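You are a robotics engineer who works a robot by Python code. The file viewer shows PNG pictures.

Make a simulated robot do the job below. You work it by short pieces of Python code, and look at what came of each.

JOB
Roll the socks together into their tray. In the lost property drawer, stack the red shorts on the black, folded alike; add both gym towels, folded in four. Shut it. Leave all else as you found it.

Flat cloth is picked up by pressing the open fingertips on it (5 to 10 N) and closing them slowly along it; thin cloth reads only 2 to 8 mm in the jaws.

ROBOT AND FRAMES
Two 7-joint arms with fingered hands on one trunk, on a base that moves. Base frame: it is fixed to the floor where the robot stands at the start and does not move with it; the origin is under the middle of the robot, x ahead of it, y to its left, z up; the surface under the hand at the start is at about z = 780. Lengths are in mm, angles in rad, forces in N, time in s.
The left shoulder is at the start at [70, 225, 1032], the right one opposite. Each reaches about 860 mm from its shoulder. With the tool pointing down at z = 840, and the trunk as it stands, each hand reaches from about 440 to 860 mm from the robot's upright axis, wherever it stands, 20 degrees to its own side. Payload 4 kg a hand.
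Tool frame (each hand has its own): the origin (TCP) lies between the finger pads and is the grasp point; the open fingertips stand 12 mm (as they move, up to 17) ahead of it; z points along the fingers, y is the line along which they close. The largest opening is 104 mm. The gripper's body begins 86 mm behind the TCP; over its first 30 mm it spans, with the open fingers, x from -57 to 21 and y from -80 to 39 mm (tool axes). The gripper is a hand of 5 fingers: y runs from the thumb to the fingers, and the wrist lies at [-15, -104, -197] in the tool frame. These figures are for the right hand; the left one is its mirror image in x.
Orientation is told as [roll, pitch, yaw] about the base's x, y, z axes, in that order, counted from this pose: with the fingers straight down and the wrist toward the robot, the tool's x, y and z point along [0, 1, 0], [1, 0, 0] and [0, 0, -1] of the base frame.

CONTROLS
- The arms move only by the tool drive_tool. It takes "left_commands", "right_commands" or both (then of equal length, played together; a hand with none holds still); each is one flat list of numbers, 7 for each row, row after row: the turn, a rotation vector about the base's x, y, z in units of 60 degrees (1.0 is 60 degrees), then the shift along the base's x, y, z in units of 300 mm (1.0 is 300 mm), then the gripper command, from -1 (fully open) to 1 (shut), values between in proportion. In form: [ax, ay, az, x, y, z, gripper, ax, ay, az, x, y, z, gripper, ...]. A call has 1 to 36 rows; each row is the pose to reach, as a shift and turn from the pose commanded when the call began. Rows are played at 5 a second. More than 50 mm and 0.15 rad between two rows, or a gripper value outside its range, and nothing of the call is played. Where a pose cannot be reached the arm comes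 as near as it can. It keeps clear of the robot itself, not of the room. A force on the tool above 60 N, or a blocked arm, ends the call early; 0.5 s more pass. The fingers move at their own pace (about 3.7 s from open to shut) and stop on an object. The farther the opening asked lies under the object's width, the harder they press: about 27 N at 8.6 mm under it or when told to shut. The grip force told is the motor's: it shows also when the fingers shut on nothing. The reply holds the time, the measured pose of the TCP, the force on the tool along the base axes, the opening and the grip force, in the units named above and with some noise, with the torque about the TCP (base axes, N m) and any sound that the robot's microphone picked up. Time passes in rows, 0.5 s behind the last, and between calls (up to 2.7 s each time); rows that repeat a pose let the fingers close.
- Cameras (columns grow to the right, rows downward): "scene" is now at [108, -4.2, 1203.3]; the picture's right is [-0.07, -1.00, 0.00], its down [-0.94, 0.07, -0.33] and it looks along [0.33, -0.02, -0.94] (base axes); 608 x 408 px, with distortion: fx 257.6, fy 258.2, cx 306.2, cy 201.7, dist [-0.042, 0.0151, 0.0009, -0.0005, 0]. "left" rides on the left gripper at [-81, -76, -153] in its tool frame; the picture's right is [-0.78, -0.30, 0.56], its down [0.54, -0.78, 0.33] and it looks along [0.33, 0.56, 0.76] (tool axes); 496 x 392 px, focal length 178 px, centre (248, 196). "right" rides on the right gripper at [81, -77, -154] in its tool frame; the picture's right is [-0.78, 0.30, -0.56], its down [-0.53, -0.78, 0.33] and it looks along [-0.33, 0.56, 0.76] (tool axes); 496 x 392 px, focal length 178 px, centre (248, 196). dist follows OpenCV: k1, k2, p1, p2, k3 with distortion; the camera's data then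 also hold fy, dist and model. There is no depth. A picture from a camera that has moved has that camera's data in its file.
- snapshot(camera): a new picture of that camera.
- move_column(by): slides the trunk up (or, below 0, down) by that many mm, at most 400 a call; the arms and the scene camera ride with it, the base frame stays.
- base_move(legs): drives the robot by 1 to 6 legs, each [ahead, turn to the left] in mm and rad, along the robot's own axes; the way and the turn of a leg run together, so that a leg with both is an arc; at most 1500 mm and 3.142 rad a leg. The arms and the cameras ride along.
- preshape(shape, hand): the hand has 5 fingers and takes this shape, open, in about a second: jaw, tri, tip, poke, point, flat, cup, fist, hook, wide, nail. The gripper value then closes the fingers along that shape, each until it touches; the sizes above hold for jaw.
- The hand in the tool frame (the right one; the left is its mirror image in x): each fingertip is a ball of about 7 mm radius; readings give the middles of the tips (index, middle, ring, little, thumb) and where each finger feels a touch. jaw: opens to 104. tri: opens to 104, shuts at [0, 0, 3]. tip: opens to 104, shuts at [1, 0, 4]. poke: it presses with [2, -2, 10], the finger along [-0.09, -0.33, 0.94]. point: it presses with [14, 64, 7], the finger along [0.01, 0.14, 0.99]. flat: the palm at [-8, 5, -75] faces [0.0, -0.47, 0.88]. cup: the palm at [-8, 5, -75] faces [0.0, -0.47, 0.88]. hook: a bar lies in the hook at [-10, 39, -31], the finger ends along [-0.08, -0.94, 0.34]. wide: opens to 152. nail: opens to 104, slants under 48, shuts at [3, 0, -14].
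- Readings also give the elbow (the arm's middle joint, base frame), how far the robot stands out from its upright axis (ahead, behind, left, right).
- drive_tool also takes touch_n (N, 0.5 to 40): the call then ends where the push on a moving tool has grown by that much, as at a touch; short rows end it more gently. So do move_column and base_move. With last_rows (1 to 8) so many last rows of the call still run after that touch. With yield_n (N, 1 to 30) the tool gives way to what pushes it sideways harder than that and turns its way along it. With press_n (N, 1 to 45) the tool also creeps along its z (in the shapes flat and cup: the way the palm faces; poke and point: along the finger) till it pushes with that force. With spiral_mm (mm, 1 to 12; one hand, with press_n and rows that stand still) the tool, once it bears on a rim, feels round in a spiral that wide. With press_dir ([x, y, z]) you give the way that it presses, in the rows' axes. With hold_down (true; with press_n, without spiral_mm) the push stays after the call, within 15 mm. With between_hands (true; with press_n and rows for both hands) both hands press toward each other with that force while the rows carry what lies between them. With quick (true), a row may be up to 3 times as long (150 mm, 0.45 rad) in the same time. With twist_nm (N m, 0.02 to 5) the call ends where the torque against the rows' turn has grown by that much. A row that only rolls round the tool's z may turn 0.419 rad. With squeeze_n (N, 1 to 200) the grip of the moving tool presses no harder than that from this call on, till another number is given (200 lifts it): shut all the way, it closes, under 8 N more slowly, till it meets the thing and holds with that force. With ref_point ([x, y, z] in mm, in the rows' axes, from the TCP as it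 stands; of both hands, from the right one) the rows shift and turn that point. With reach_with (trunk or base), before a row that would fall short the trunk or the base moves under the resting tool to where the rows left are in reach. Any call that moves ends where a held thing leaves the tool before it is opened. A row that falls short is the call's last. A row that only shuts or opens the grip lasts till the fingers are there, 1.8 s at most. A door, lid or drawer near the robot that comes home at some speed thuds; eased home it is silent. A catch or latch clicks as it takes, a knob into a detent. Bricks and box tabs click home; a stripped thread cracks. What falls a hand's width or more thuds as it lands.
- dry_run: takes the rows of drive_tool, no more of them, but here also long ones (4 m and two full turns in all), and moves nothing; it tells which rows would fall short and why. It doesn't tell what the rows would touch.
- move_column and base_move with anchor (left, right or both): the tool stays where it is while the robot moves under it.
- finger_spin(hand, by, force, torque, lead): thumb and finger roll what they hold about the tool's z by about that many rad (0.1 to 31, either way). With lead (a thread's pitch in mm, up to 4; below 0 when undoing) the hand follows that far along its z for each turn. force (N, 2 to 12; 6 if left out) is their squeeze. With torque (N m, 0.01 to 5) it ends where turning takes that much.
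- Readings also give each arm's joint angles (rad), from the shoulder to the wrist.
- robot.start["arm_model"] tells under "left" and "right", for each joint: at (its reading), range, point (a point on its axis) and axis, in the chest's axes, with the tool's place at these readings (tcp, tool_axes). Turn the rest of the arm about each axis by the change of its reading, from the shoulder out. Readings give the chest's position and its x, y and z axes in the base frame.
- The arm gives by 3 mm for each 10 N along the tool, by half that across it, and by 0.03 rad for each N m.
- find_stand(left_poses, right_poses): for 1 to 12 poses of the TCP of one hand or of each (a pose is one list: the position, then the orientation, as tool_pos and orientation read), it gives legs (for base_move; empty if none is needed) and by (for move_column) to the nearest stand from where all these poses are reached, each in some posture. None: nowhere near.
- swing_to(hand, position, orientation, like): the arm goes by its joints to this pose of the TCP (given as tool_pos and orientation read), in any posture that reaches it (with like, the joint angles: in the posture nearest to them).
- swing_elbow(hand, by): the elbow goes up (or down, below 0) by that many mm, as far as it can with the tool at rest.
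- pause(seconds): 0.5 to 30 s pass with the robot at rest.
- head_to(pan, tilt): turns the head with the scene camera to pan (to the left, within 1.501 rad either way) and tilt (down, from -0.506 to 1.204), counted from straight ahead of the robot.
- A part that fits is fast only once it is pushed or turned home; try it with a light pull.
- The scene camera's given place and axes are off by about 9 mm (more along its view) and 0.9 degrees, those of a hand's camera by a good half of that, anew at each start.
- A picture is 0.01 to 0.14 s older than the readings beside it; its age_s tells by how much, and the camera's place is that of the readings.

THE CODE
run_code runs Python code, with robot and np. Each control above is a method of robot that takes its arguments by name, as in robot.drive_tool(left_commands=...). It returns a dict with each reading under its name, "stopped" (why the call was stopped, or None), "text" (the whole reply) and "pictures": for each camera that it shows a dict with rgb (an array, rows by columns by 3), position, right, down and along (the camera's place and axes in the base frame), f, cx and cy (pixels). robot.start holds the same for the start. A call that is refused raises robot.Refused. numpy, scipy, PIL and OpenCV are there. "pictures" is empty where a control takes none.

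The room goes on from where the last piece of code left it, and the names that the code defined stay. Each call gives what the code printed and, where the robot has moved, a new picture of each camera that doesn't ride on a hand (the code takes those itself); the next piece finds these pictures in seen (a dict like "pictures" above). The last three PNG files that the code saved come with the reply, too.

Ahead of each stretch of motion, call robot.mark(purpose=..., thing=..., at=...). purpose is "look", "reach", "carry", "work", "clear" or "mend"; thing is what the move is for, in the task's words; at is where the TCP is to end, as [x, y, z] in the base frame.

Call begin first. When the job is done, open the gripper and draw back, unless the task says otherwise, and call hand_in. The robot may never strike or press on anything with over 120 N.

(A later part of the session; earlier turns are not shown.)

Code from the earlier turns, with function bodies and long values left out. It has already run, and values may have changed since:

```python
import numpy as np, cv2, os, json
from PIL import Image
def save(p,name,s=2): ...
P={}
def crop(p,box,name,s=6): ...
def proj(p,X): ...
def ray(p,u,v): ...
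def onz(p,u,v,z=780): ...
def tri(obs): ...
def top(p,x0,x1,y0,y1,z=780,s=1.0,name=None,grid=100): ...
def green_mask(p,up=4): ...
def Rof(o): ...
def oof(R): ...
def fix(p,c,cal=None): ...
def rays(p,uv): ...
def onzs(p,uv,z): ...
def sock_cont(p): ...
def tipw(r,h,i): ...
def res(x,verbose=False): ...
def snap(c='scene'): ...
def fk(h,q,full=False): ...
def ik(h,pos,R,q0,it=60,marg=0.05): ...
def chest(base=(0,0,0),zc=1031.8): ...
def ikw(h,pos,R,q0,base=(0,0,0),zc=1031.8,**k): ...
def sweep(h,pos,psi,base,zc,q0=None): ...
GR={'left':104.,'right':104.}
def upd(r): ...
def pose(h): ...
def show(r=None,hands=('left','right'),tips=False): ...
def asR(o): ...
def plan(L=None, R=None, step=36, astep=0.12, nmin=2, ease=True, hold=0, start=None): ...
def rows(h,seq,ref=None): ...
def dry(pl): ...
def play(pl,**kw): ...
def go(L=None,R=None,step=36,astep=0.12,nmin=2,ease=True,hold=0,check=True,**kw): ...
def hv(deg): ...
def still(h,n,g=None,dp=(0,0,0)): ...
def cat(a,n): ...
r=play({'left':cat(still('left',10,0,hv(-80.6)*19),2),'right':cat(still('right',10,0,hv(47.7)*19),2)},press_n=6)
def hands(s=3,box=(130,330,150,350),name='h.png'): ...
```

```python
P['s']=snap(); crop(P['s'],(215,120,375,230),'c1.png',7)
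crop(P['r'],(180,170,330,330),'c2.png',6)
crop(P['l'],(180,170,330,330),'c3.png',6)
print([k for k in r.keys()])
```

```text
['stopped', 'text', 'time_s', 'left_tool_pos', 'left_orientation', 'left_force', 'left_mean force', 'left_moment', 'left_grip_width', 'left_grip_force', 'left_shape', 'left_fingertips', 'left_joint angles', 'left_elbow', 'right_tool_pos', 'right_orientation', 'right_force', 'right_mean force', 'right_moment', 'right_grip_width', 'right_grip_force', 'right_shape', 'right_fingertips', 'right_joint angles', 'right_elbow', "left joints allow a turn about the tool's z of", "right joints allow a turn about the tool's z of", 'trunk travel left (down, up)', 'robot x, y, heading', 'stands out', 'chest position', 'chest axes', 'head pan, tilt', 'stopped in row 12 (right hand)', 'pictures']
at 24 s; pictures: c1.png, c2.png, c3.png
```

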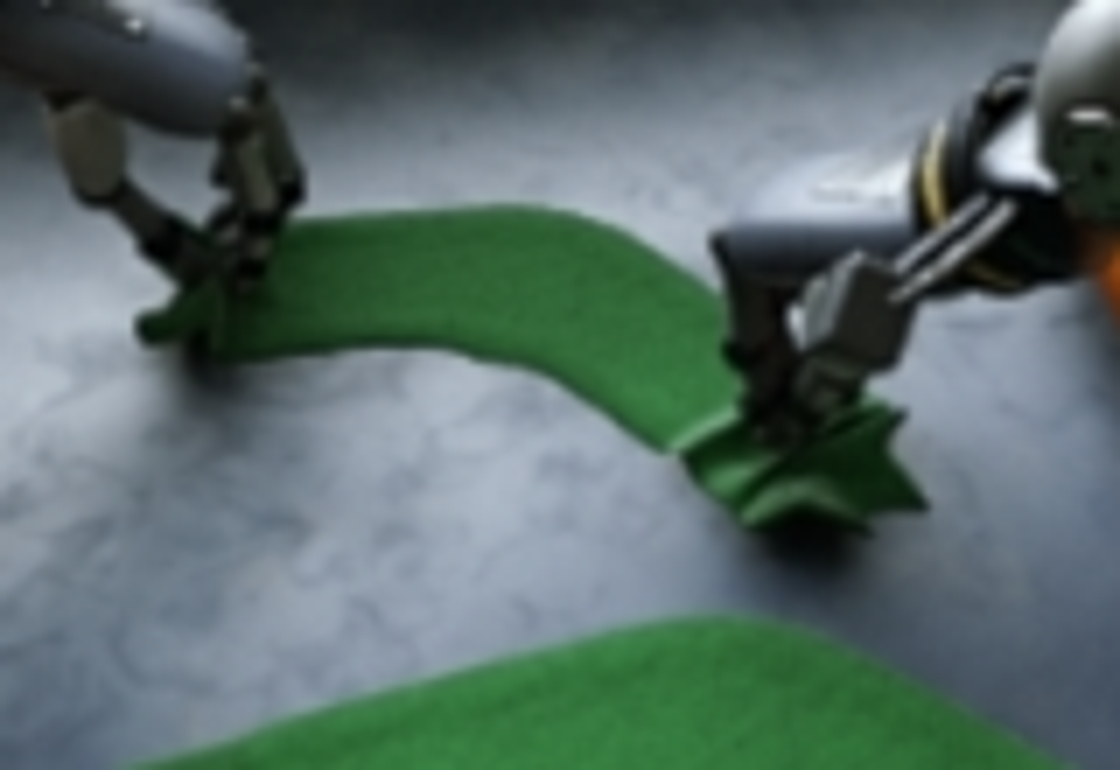

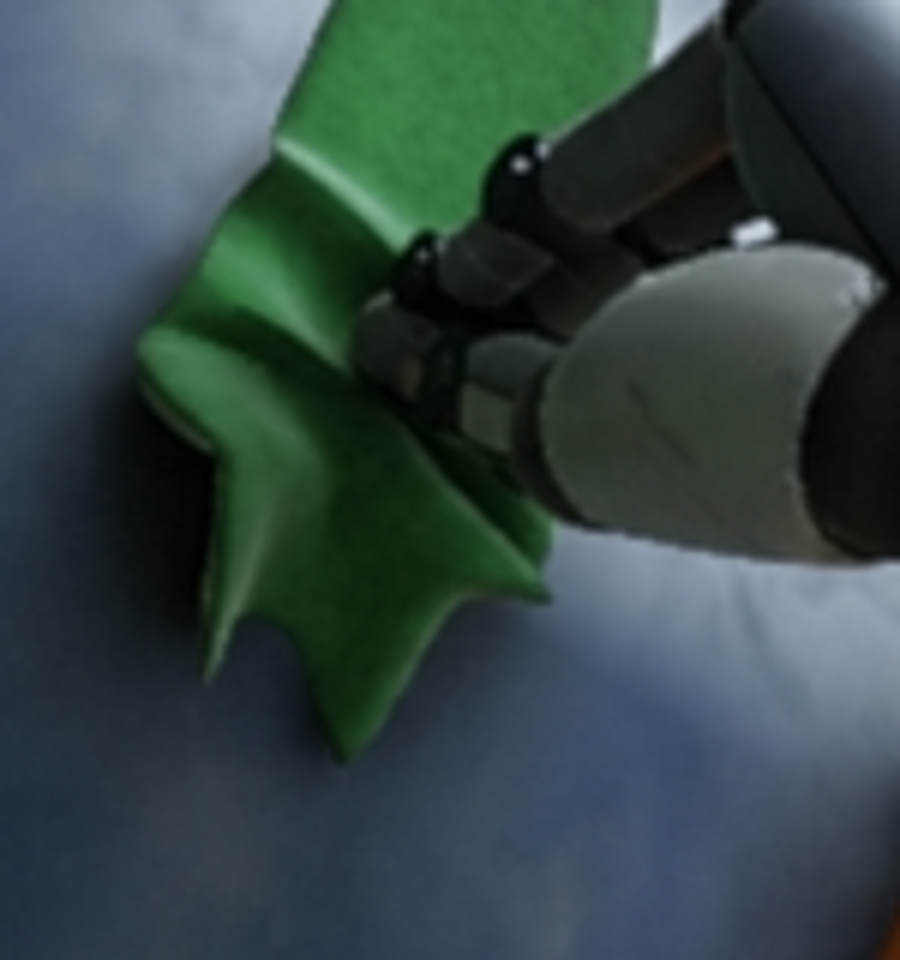

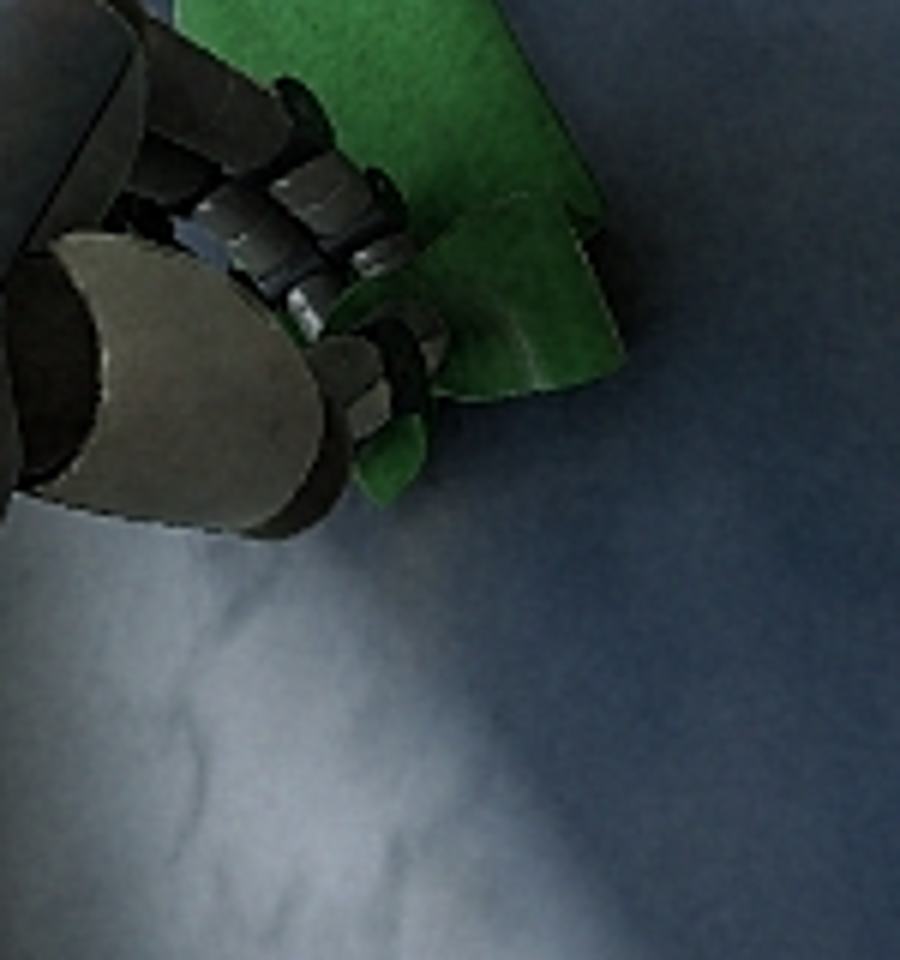

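```python
robot.mark(purpose="mend", thing="far sock's toe", at=[612.,-26.,820.])
p,R=pose('right')
r=go(R=[(p+[0,0,22],None,15),(p+[0,0,30]-hv(47.7)*6,None,70)],hold=1); show(hands=['right'],tips=True)
P['s']=snap(); crop(P['s'],(215,120,375,230),'c1.png',6); hands()
```

```text
t 27.2 stopped: None | base [2.2, 2.1, -0.004] chest z 1103.8
  right [612.7, -26.0, 819.9] [-0.1 -0.1 47.6] F [0.7, 0.9, 0.6] w 70.2 gf 0.1 elb [353.0, -349.0, 985.0]
    tips [[6.2, 42.1, 3.5], [-11.3, 41.6, 3.2], [-26.8, 41.9, 1.5], [-42.7, 45.4, -13.2], [-0.3, -43.3, 2.7]] q [1.15, 0.44, -1.201, 1.461, 1.107, -1.054, 0.108]
  * right joints allow a turn about the tool's z of [2.618, -1.396]
at 27 s; pictures: scene, c1.png, h.png
```

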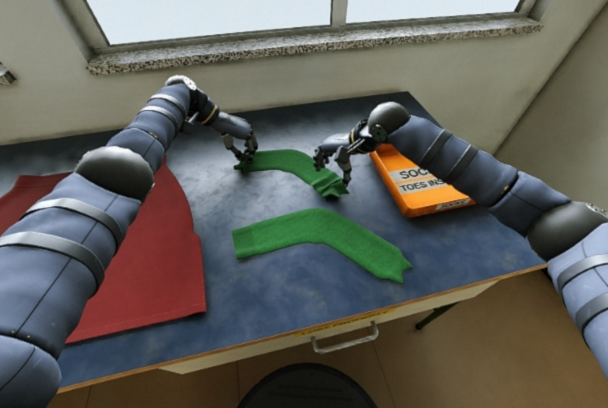

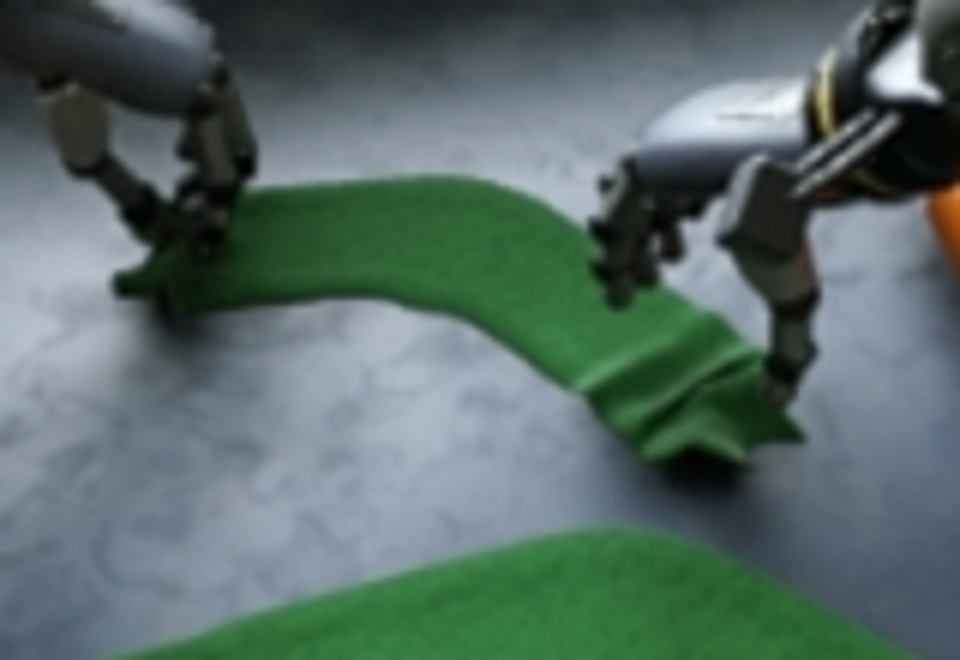

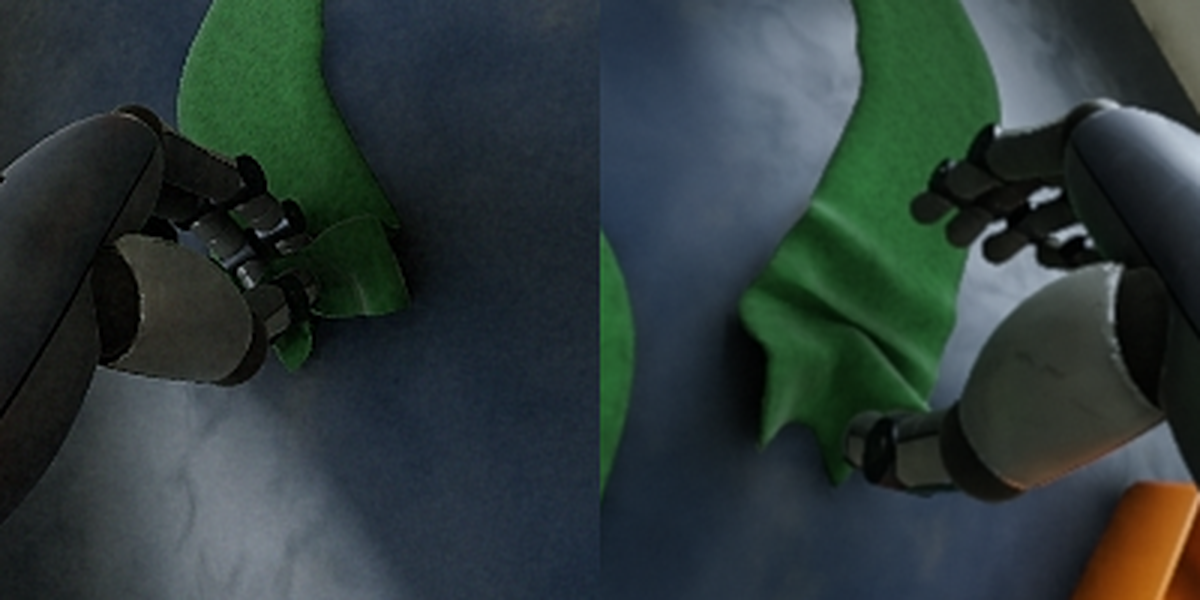

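```python
p,R=pose('right')
r=go(R=[([p[0],p[1],792.5],None,None)],step=12,hold=1); show(hands=['right'])
r=play({'right':cat(still('right',12,0,hv(47.7)*12),4)},press_n=6,squeeze_n=12); show(hands=['right'],tips=True)
P['s']=snap(); crop(P['s'],(215,120,375,230),'c1.png',6); hands()
```

```text
t 28.3 stopped: None | base [2.2, 2.1, -0.004] chest z 1103.9
  right [612.4, -26.3, 793.4] [-0.1 -0.1 47.6] F [-0.4, -0.1, 4.1] w 70.2 gf 0.1 elb [348.0, -347.0, 973.0]
  * right joints allow a turn about the tool's z of [2.618, -1.396]
t 33.3 stopped: None | base [2.2, 2.1, -0.004] chest z 1103.8
  right [620.4, -16.8, 791.7] [ 0.  -0.4 47.6] F [-2.1, -0.4, 5.4] w 12.8 gf 12.0 elb [353.0, -335.0, 972.0]
    tips [[4.4, 10.9, 3.3], [-10.9, 12.0, 3.7], [-26.1, 9.2, 1.7], [-42.9, 10.6, -12.4], [1.4, -6.6, 0.9]] q [1.114, 0.396, -1.211, 1.384, 1.08, -0.998, 0.075]
  * left_mean force [0.81, -2.18, 2.9]
  * right_mean force [-2.11, -0.65, 6.07]
  * right joints allow a turn about the tool's z of [2.443, -1.222]
at 33 s; pictures: scene, c1.png, h.png
```

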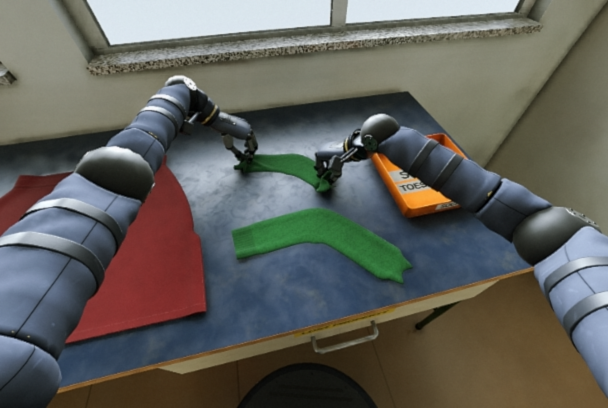

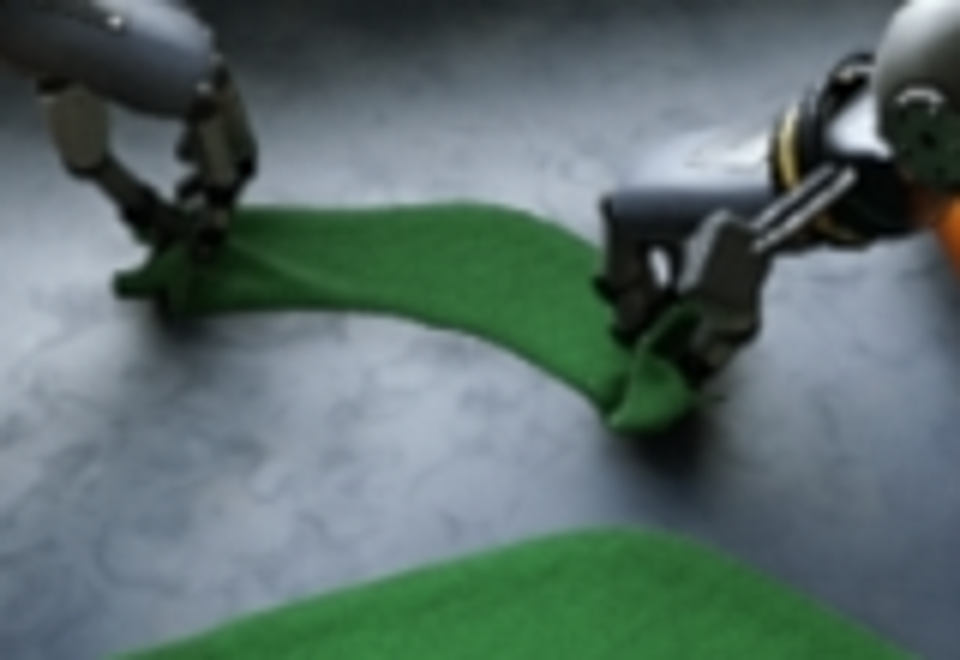

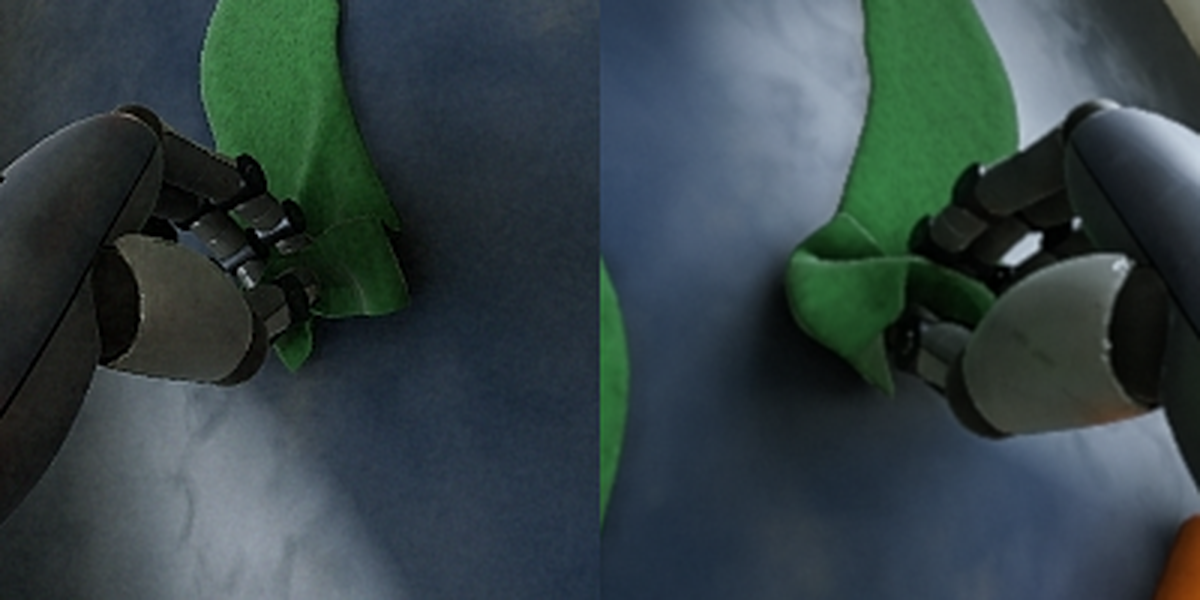

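```python
robot.mark(purpose="carry", thing="far sock onto the near sock", at=[426.,-99.,800.])
r=go(L=[([680,218,850],(0,0,-80),None),([570,178,880],(0,0,-76),None),([470,141,868],(0,0,-70.6),None)],
     R=[([615,-14,850],(0,0,48),None),([530,-53,880],(0,0,53),None),([452,-90,868],(0,0,58),None)],step=28,hold=1); show()
P['s']=snap(); crop(P['s'],(200,130,440,310),'c1.png',4); hands(1.5,(0,392,0,496))
```

```text
t 36.3 stopped: None | base [2.2, 2.1, -0.004] chest z 1103.5
  left [471.1, 141.2, 866.1] [ -0.2  -0.3 -70.7] F [0.2, 0.0, 1.1] w 5.8 gf 26.9 elb [249.0, 440.0, 927.0]
  right [452.3, -90.3, 863.9] [ 0.1  0.4 57.8] F [0.7, -0.3, 1.0] w 9.0 gf 11.6 elb [278.0, -460.0, 999.0]
  * left joints allow a turn about the tool's z of [2.967, -2.793]
  * right joints allow a turn about the tool's z of [2.443, -3.316]
at 37 s; pictures: scene, c1.png, h.png
```

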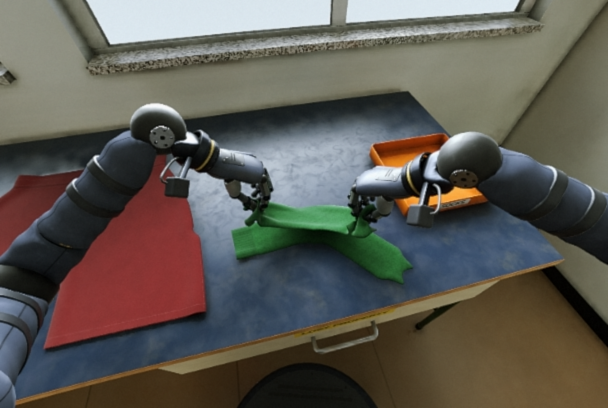

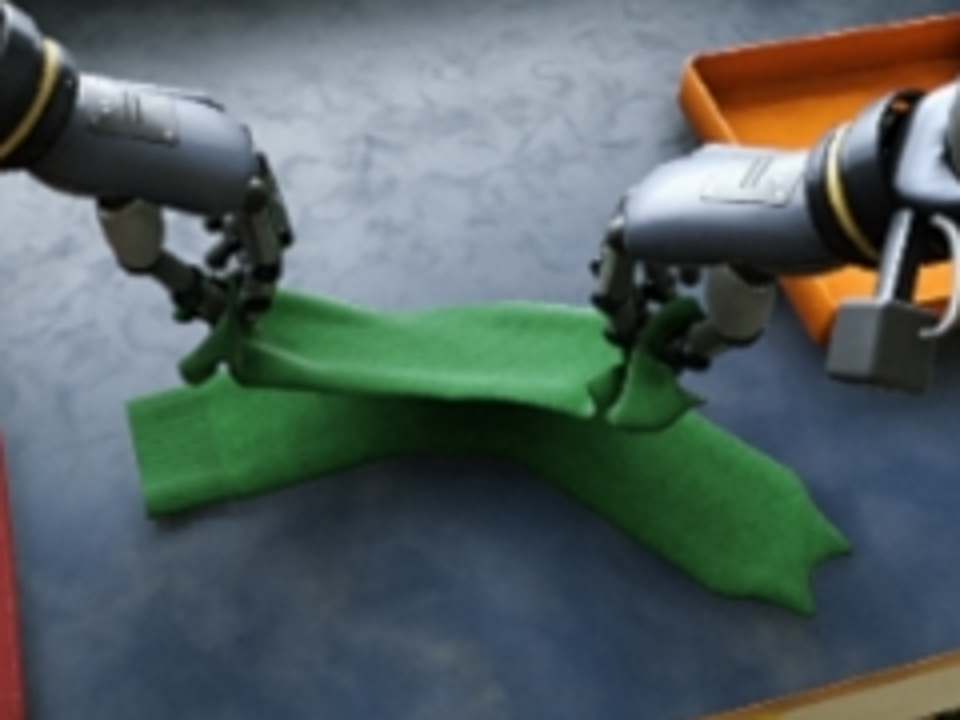

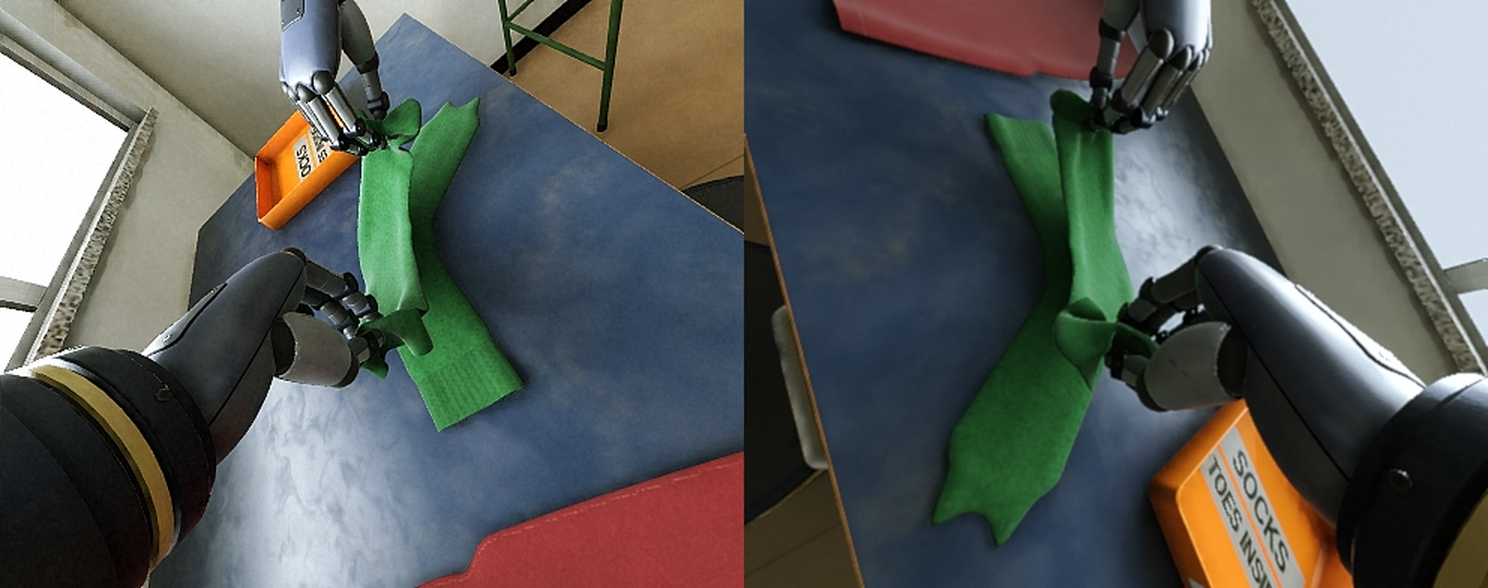

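```python
r=go(L=[([462,138,825],None,None),([444,132.5,797.5],None,None)],R=[([444,-93,825],None,None),([426,-99,797],None,None)],step=14,hold=1); show()
P['s']=snap(); top(P['s'],300,600,-250,250,z=785,s=2.4,name='t1.png',grid=50); hands()
```

```text
t 38.6 stopped: None | base [2.2, 2.1, -0.004] chest z 1103.6
  left [443.2, 132.5, 798.1] [ -0.1  -0.3 -70.8] F [0.9, -2.0, 2.1] w 5.8 gf 27.1 elb [212.0, 446.0, 903.0]
  right [425.7, -99.2, 797.2] [ 0.1  0.4 57.8] F [0.0, 0.7, 1.5] w 9.0 gf 11.7 elb [247.0, -473.0, 974.0]
  * left joints allow a turn about the tool's z of [3.142, -1.571]
  * right joints allow a turn about the tool's z of [1.396, -3.491]
at 39 s; pictures: scene, t1.png, h.png
```

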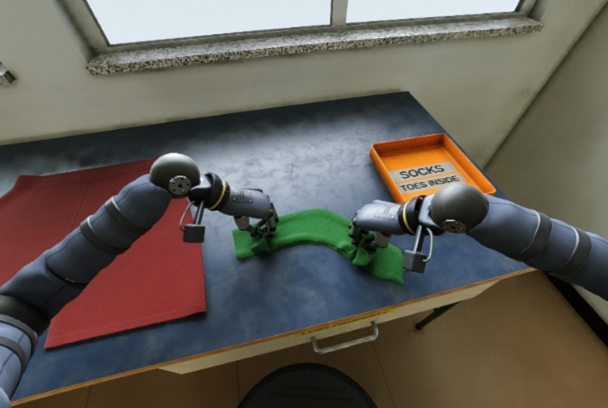

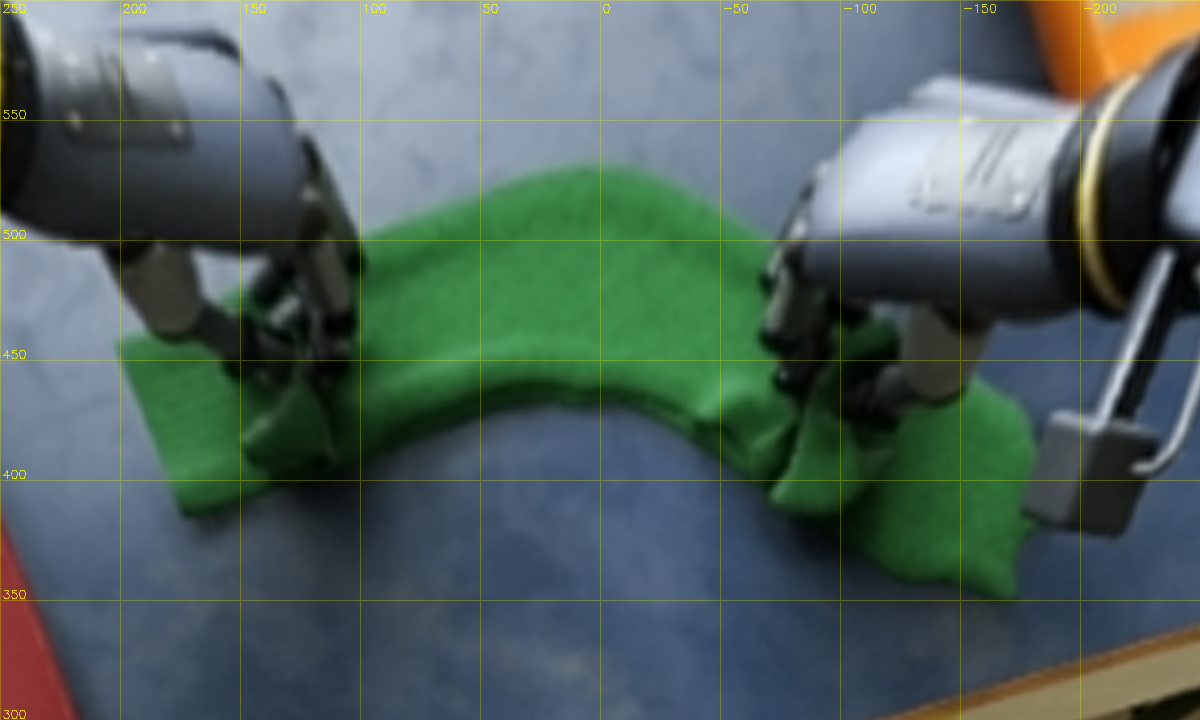

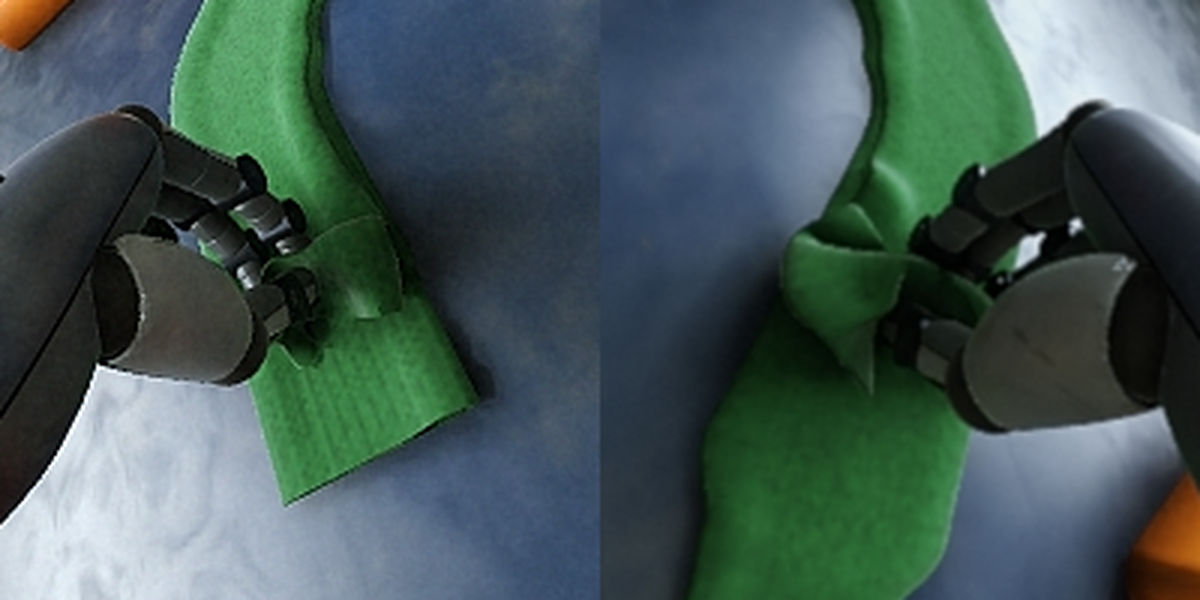

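```python
robot.mark(purpose="work", thing="spread the upper sock's ends", at=[407.,-129.,796.])
r=play({'left':cat(still('left',10,55,-hv(-70.6)*26+[0,0,-2.5]),1),'right':cat(still('right',10,75,-hv(58)*35+[0,0,-1.5]),1)}); show(tips=True)
P['s']=snap(); top(P['s'],300,600,-250,250,z=785,s=2.4,name='t1.png',grid=50); hands()
```

```text
t 41.4 stopped: None | base [2.2, 2.1, -0.004] chest z 1103.6
  left [434.6, 156.8, 795.9] [ -0.2  -0.3 -70.8] F [0.0, -2.0, 1.0] w 56.3 gf 0.0 elb [194.0, 464.0, 912.0]
    tips [[-6.1, 34.7, 4.3], [10.9, 36.3, 3.9], [26.9, 34.7, 0.2], [43.2, 36.9, -12.5], [-0.1, -36.1, 2.3]] q [0.499, 0.845, -0.604, 2.061, 1.29, -1.276, -0.435]
  right [407.8, -128.2, 796.2] [ 0.1  0.4 57.8] F [-0.4, 1.0, 2.1] w 75.7 gf 0.1 elb [218.0, -497.0, 988.0]
    tips [[5.9, 45.7, 3.7], [-11.2, 47.2, 4.7], [-27.4, 44.7, 0.1], [-41.8, 43.0, -12.6], [-0.5, -46.1, 2.7]] q [0.866, 1.023, -1.168, 2.239, 1.077, -0.983, 0.15]
  * left joints allow a turn about the tool's z of [3.142, -1.571]
  * right joints allow a turn about the tool's z of [1.396, -3.491]
at 42 s; pictures: scene, t1.png, h.png
```

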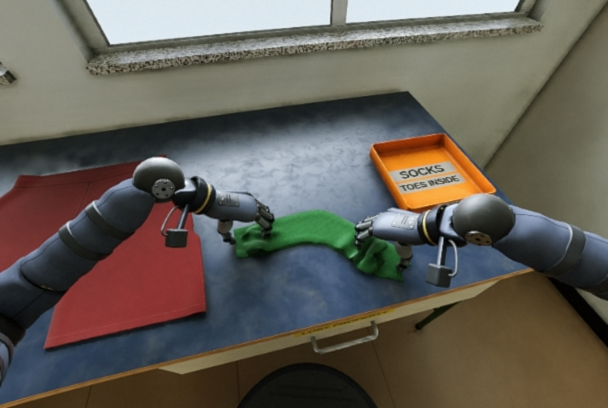

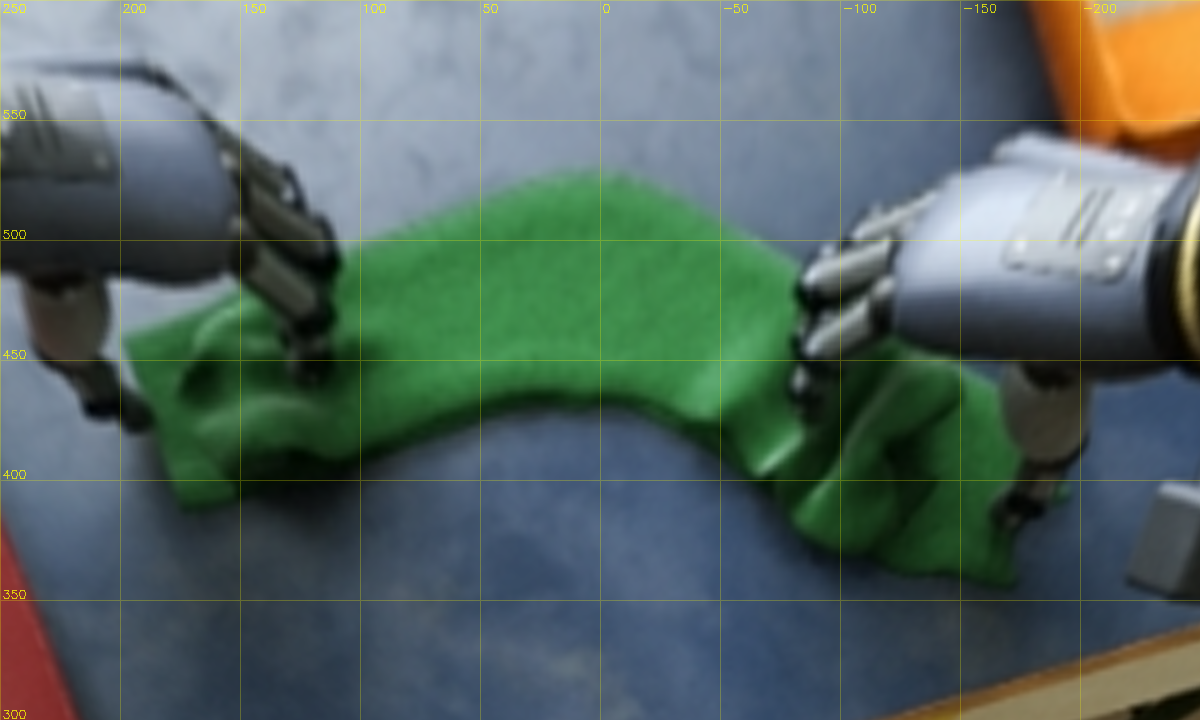

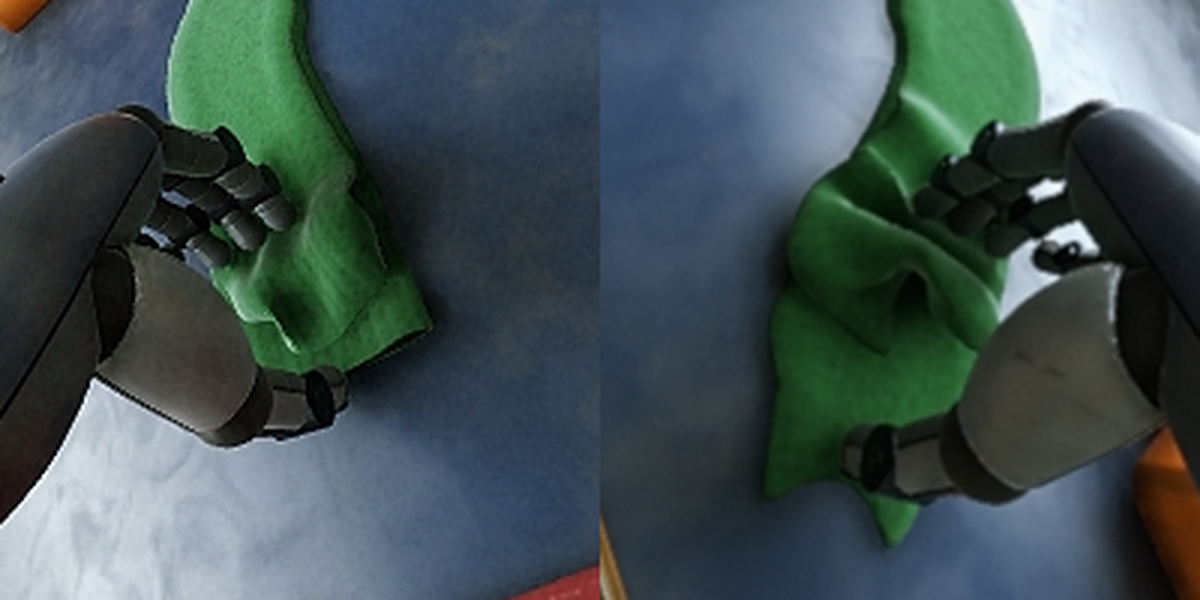

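```python
pl,_=pose('left'); pr,_=pose('right')
r=go(L=[(pl-hv(-70.6)*55+[0,0,1],None,None),(pl-hv(-70.6)*70+[0,0,30],None,None)],R=[(pr-hv(58)*68+[0,0,0.5],None,None),(pr-hv(58)*80+[0,0,30],None,None)],step=9,hold=1); show(tips=True)
P['s']=snap(); top(P['s'],300,600,-250,250,z=785,s=2.4,name='t1.png',grid=50); hands()
```

```text
t 44.7 stopped: None | base [2.2, 2.1, -0.004] chest z 1103.5
  left [411.9, 222.6, 825.1] [  0.    0.  -70.4] F [0.6, -1.5, -0.7] w 54.5 gf 0.0 elb [150.0, 512.0, 959.0]
    tips [[-5.9, 34.1, 3.9], [11.2, 34.3, 4.1], [26.9, 34.7, 0.2], [43.2, 36.9, -12.5], [-0.1, -36.1, 2.3]] q [0.394, 1.079, -0.447, 2.129, 1.496, -1.234, -0.529]
  right [365.3, -196.5, 825.9] [ 0.   0.2 57.9] F [-0.4, -0.6, -1.0] w 73.7 gf 0.0 elb [142.0, -543.0, 1050.0]
    tips [[7.1, 43.9, 4.7], [-11.2, 44.5, 4.3], [-27.4, 44.7, 0.1], [-41.8, 43.0, -12.6], [-0.5, -46.1, 2.7]] q [0.833, 1.353, -1.103, 2.388, 1.283, -0.86, -0.003]
  * left joints allow a turn about the tool's z of [2.967, -1.745]
  * right joints allow a turn about the tool's z of [0.349, -3.491]
at 45 s; pictures: scene, t1.png, h.png
```

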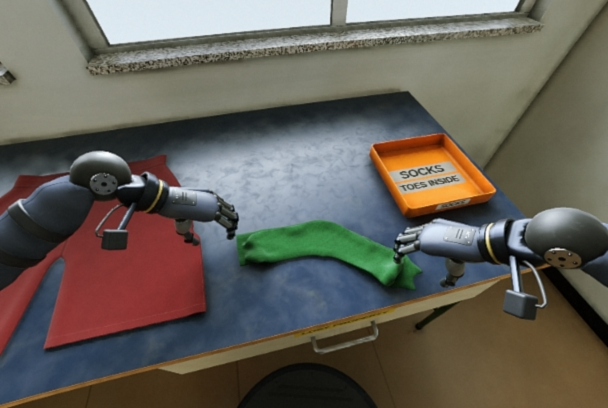

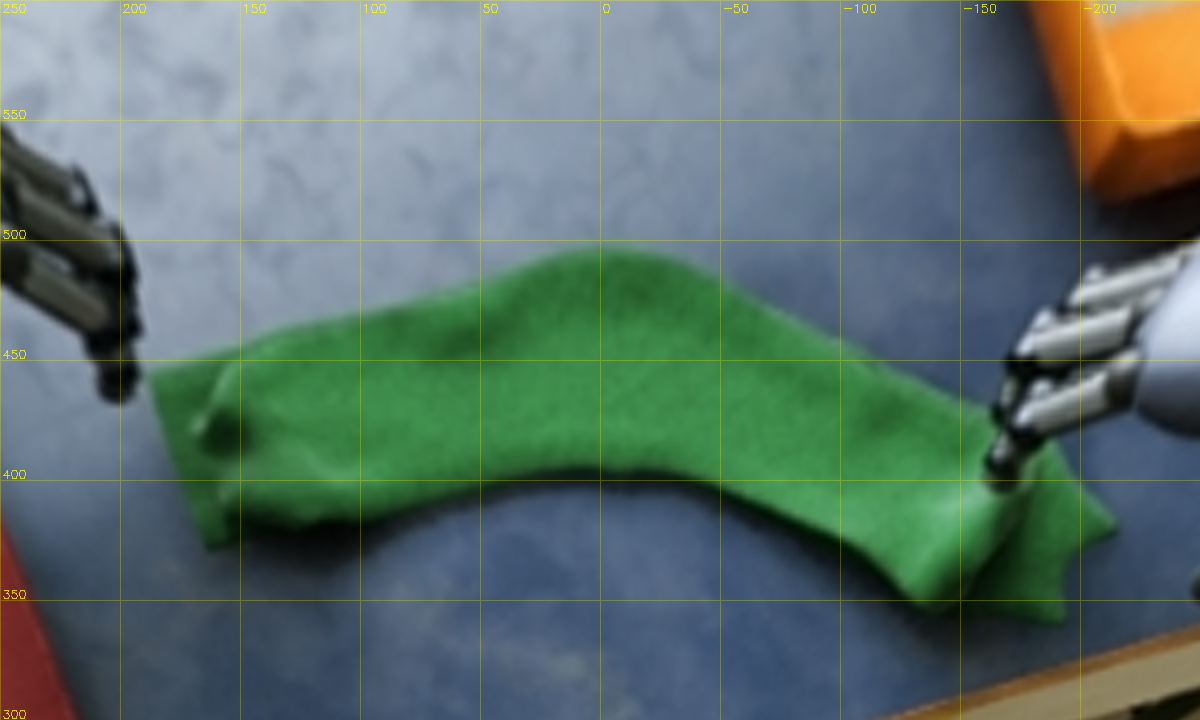

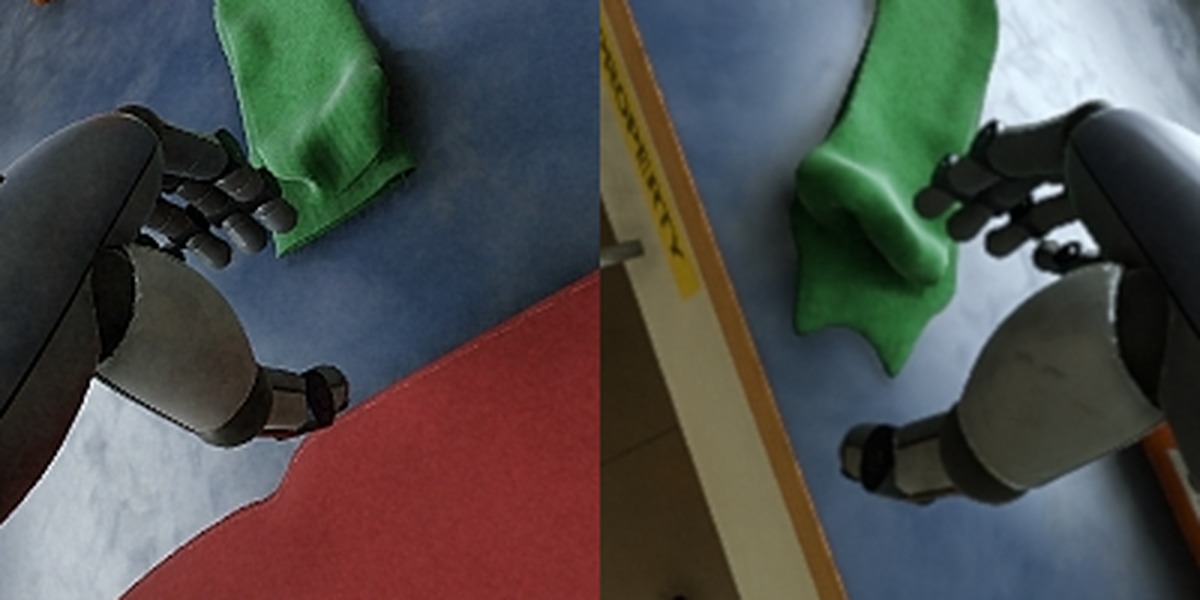

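```python
def enh(p,box,name,s=6,gamma=0.7):
    a=(255*(p['rgb']/255.)**gamma).astype(np.uint8); crop({'rgb':a},box,name,s)
enh(P['r'],(190,150,290,270),'c1.png',7); enh(P['l'],(215,120,305,225),'c2.png',7); enh(P['s'],(360,235,440,300),'c3.png',10)
```

```text
at 45 s; pictures: c1.png, c2.png, c3.png
```

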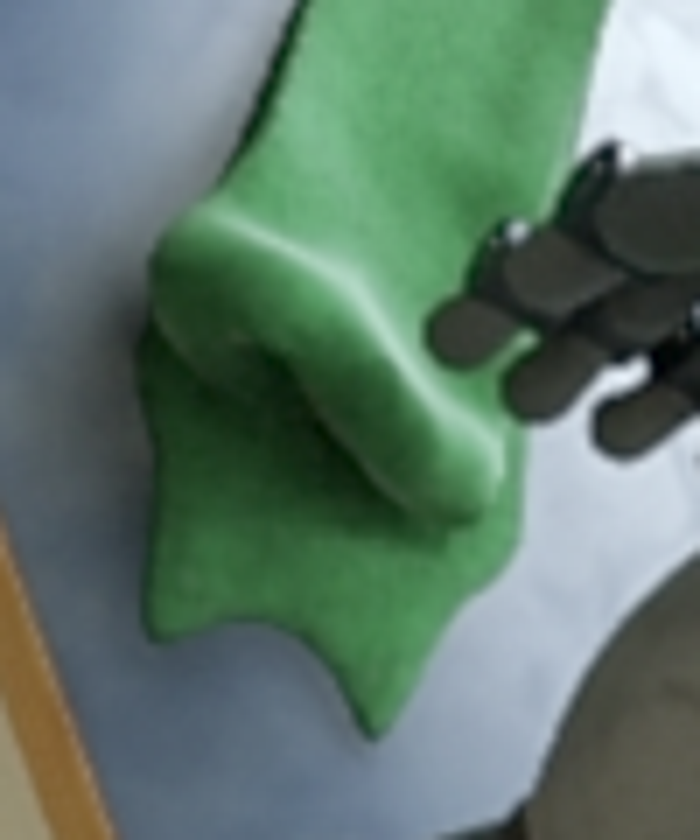

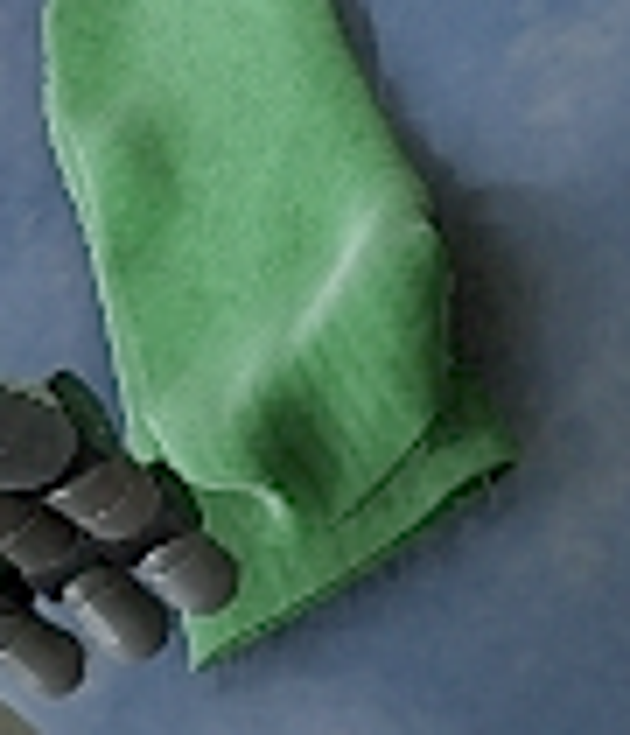

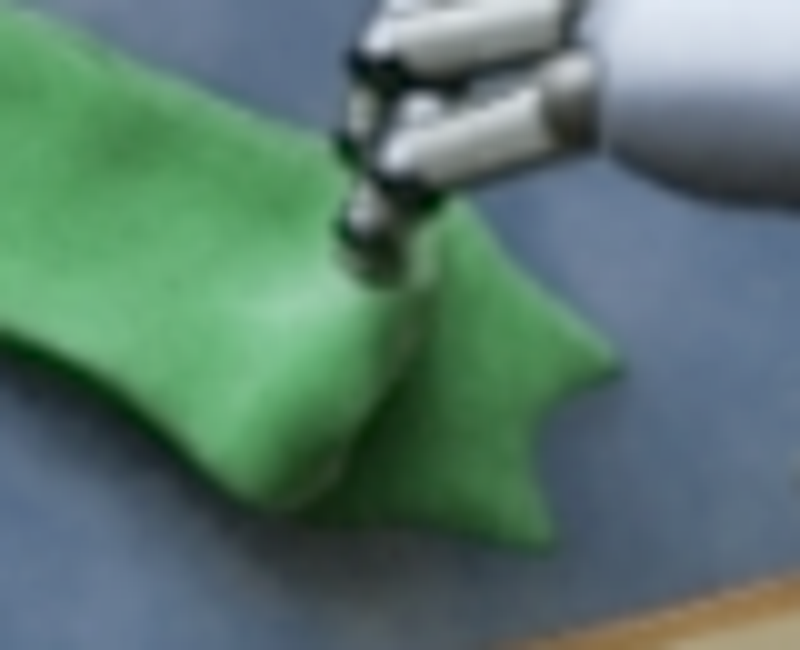

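```python
ZT=779.
def thumb_pose(tp,th,psi,w):
    R=asR((0,th,psi)); return (np.array(tp,float)-R@np.array([0,-(w/2+7.5),2.5]),R,w)
notch=np.array([363,-192,0.]); d=hv(62); side=hv(62+90)
robot.mark(purpose="reach", thing="toes of both socks", at=[376.,-167.,794.])
a=thumb_pose(notch-d*10+side*1+[0,0,ZT+8],-4,62,66)
r=go(R=[(a[0]+[0,0,22],a[1],66),a],step=14,hold=1); show(hands=['right'])
robot.mark(purpose="work", thing="roll the socks from the toes", at=[386.,-149.,797.])
seq=[thumb_pose(notch+d*(-10+44*f)+side*1+[0,0,ZT+7.5],-4-18*f,62,66-50*f) for f in np.linspace(0.1,1,10)]
seq+= [(seq[-1][0],seq[-1][1],g) for g in (8,0,0,0)]
print(dry({'right':seq}))
r=play({'right':seq},squeeze_n=12); show(hands=['right'],tips=True)
def lookR():
    P['s']=snap(); P['r']=snap('right'); P['l']=snap('left')
    c=proj(P['s'],pose('right')[0]).astype(int); c2=proj(P['l'],pose('right')[0]).astype(int)
    def cr(p,c,hw,s):
        a=np.pad(p['rgb'],((200,200),(200,200),(0,0))); c=np.clip(c,0,[p['rgb'].shape[1],p['rgb'].shape[0]])
        a=a[c[1]+200-hw:c[1]+200+hw,c[0]+200-hw:c[0]+200+hw]; a=(255*(a/255.)**0.8).astype(np.uint8)
        return cv2.resize(a,(s,s),interpolation=cv2.INTER_CUBIC)
    Image.fromarray(np.hstack([cr(P['s'],c,60,520),cr(P['r'],np.array([245,235]),80,520),cr(P['l'],c2,50,520)])).save('h.png')
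lookR()
```

```text
t 46.3 stopped: None | base [2.2, 2.1, -0.004] chest z 1104.0
  right [375.7, -163.8, 794.3] [ 0.  -3.9 62.2] F [0.0, -1.7, 6.7] w 67.0 gf 0.1 elb [164.0, -532.0, 1023.0]
  * right_touch [None, None, None, None, [2.7, -45.6, 11.4]]
  * right joints allow a turn about the tool's z of [0.698, -3.491]
(True, 14, ['every row is in reach'])
t 50.8 stopped: None | base [2.2, 2.1, -0.004] chest z 1103.9
  right [384.8, -150.4, 793.0] [  0.2 -22.   62. ] F [-0.5, 0.0, 2.9] w 11.6 gf 12.4 elb [135.0, -541.0, 1031.0]
    tips [[5.9, 14.1, 4.2], [-11.4, 14.5, 3.5], [-27.0, 10.0, 0.0], [-42.7, 12.5, -12.4], [1.0, -6.3, 1.2]] q [0.665, 1.328, -1.223, 2.255, 1.447, -0.286, -0.429]
  * left_mean force [0.16, -1.47, -0.55]
  * right_mean force [-0.45, -0.11, 2.91]
  * right joints allow a turn about the tool's z of [0.0, 0.0]
at 51 s; pictures: scene, h.png
```

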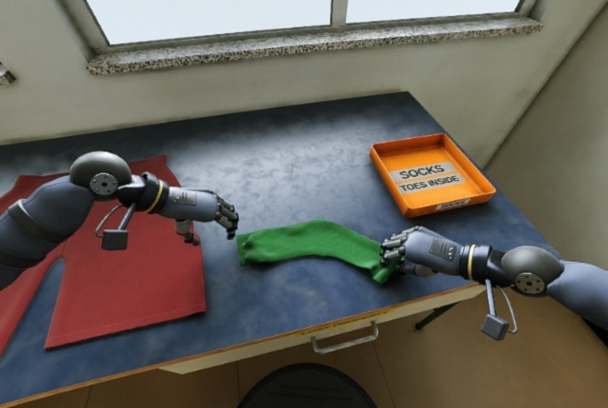

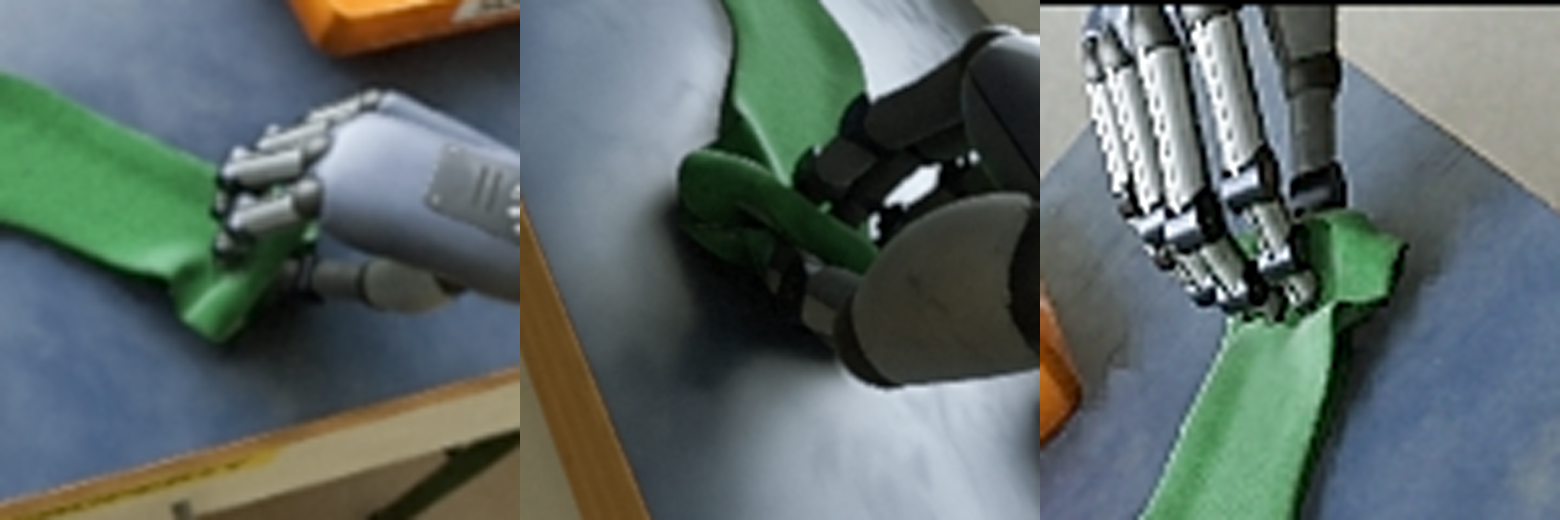

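```python
ZT=780.5
p,R=pose('right')
r=go(R=[(p+d*0+[0,0,24],(0,0,62),None),(p+d*18+[0,0,40],(0,32,62),None),(p+d*48+[0,0,32],(0,65,62),None)],step=14,hold=1); show(hands=['right'],tips=True); lookR()
```

```text
t 54.4 stopped: None | base [2.2, 2.1, -0.004] chest z 1103.4
  right [407.0, -108.4, 824.6] [-0.1 64.9 62.2] F [-0.6, 2.0, 0.4] w 9.9 gf 12.4 elb [392.0, -287.0, 1065.0]
    tips [[5.3, 12.5, 3.4], [-10.8, 12.4, 3.0], [-27.1, 7.8, -0.4], [-43.3, 10.3, -12.7], [0.1, -4.9, 1.3]] q [1.463, 0.248, -1.738, 1.564, 1.585, -1.85, 0.253]
  * right joints allow a turn about the tool's z of [1.745, -1.396]
at 54 s; pictures: scene, h.png
```

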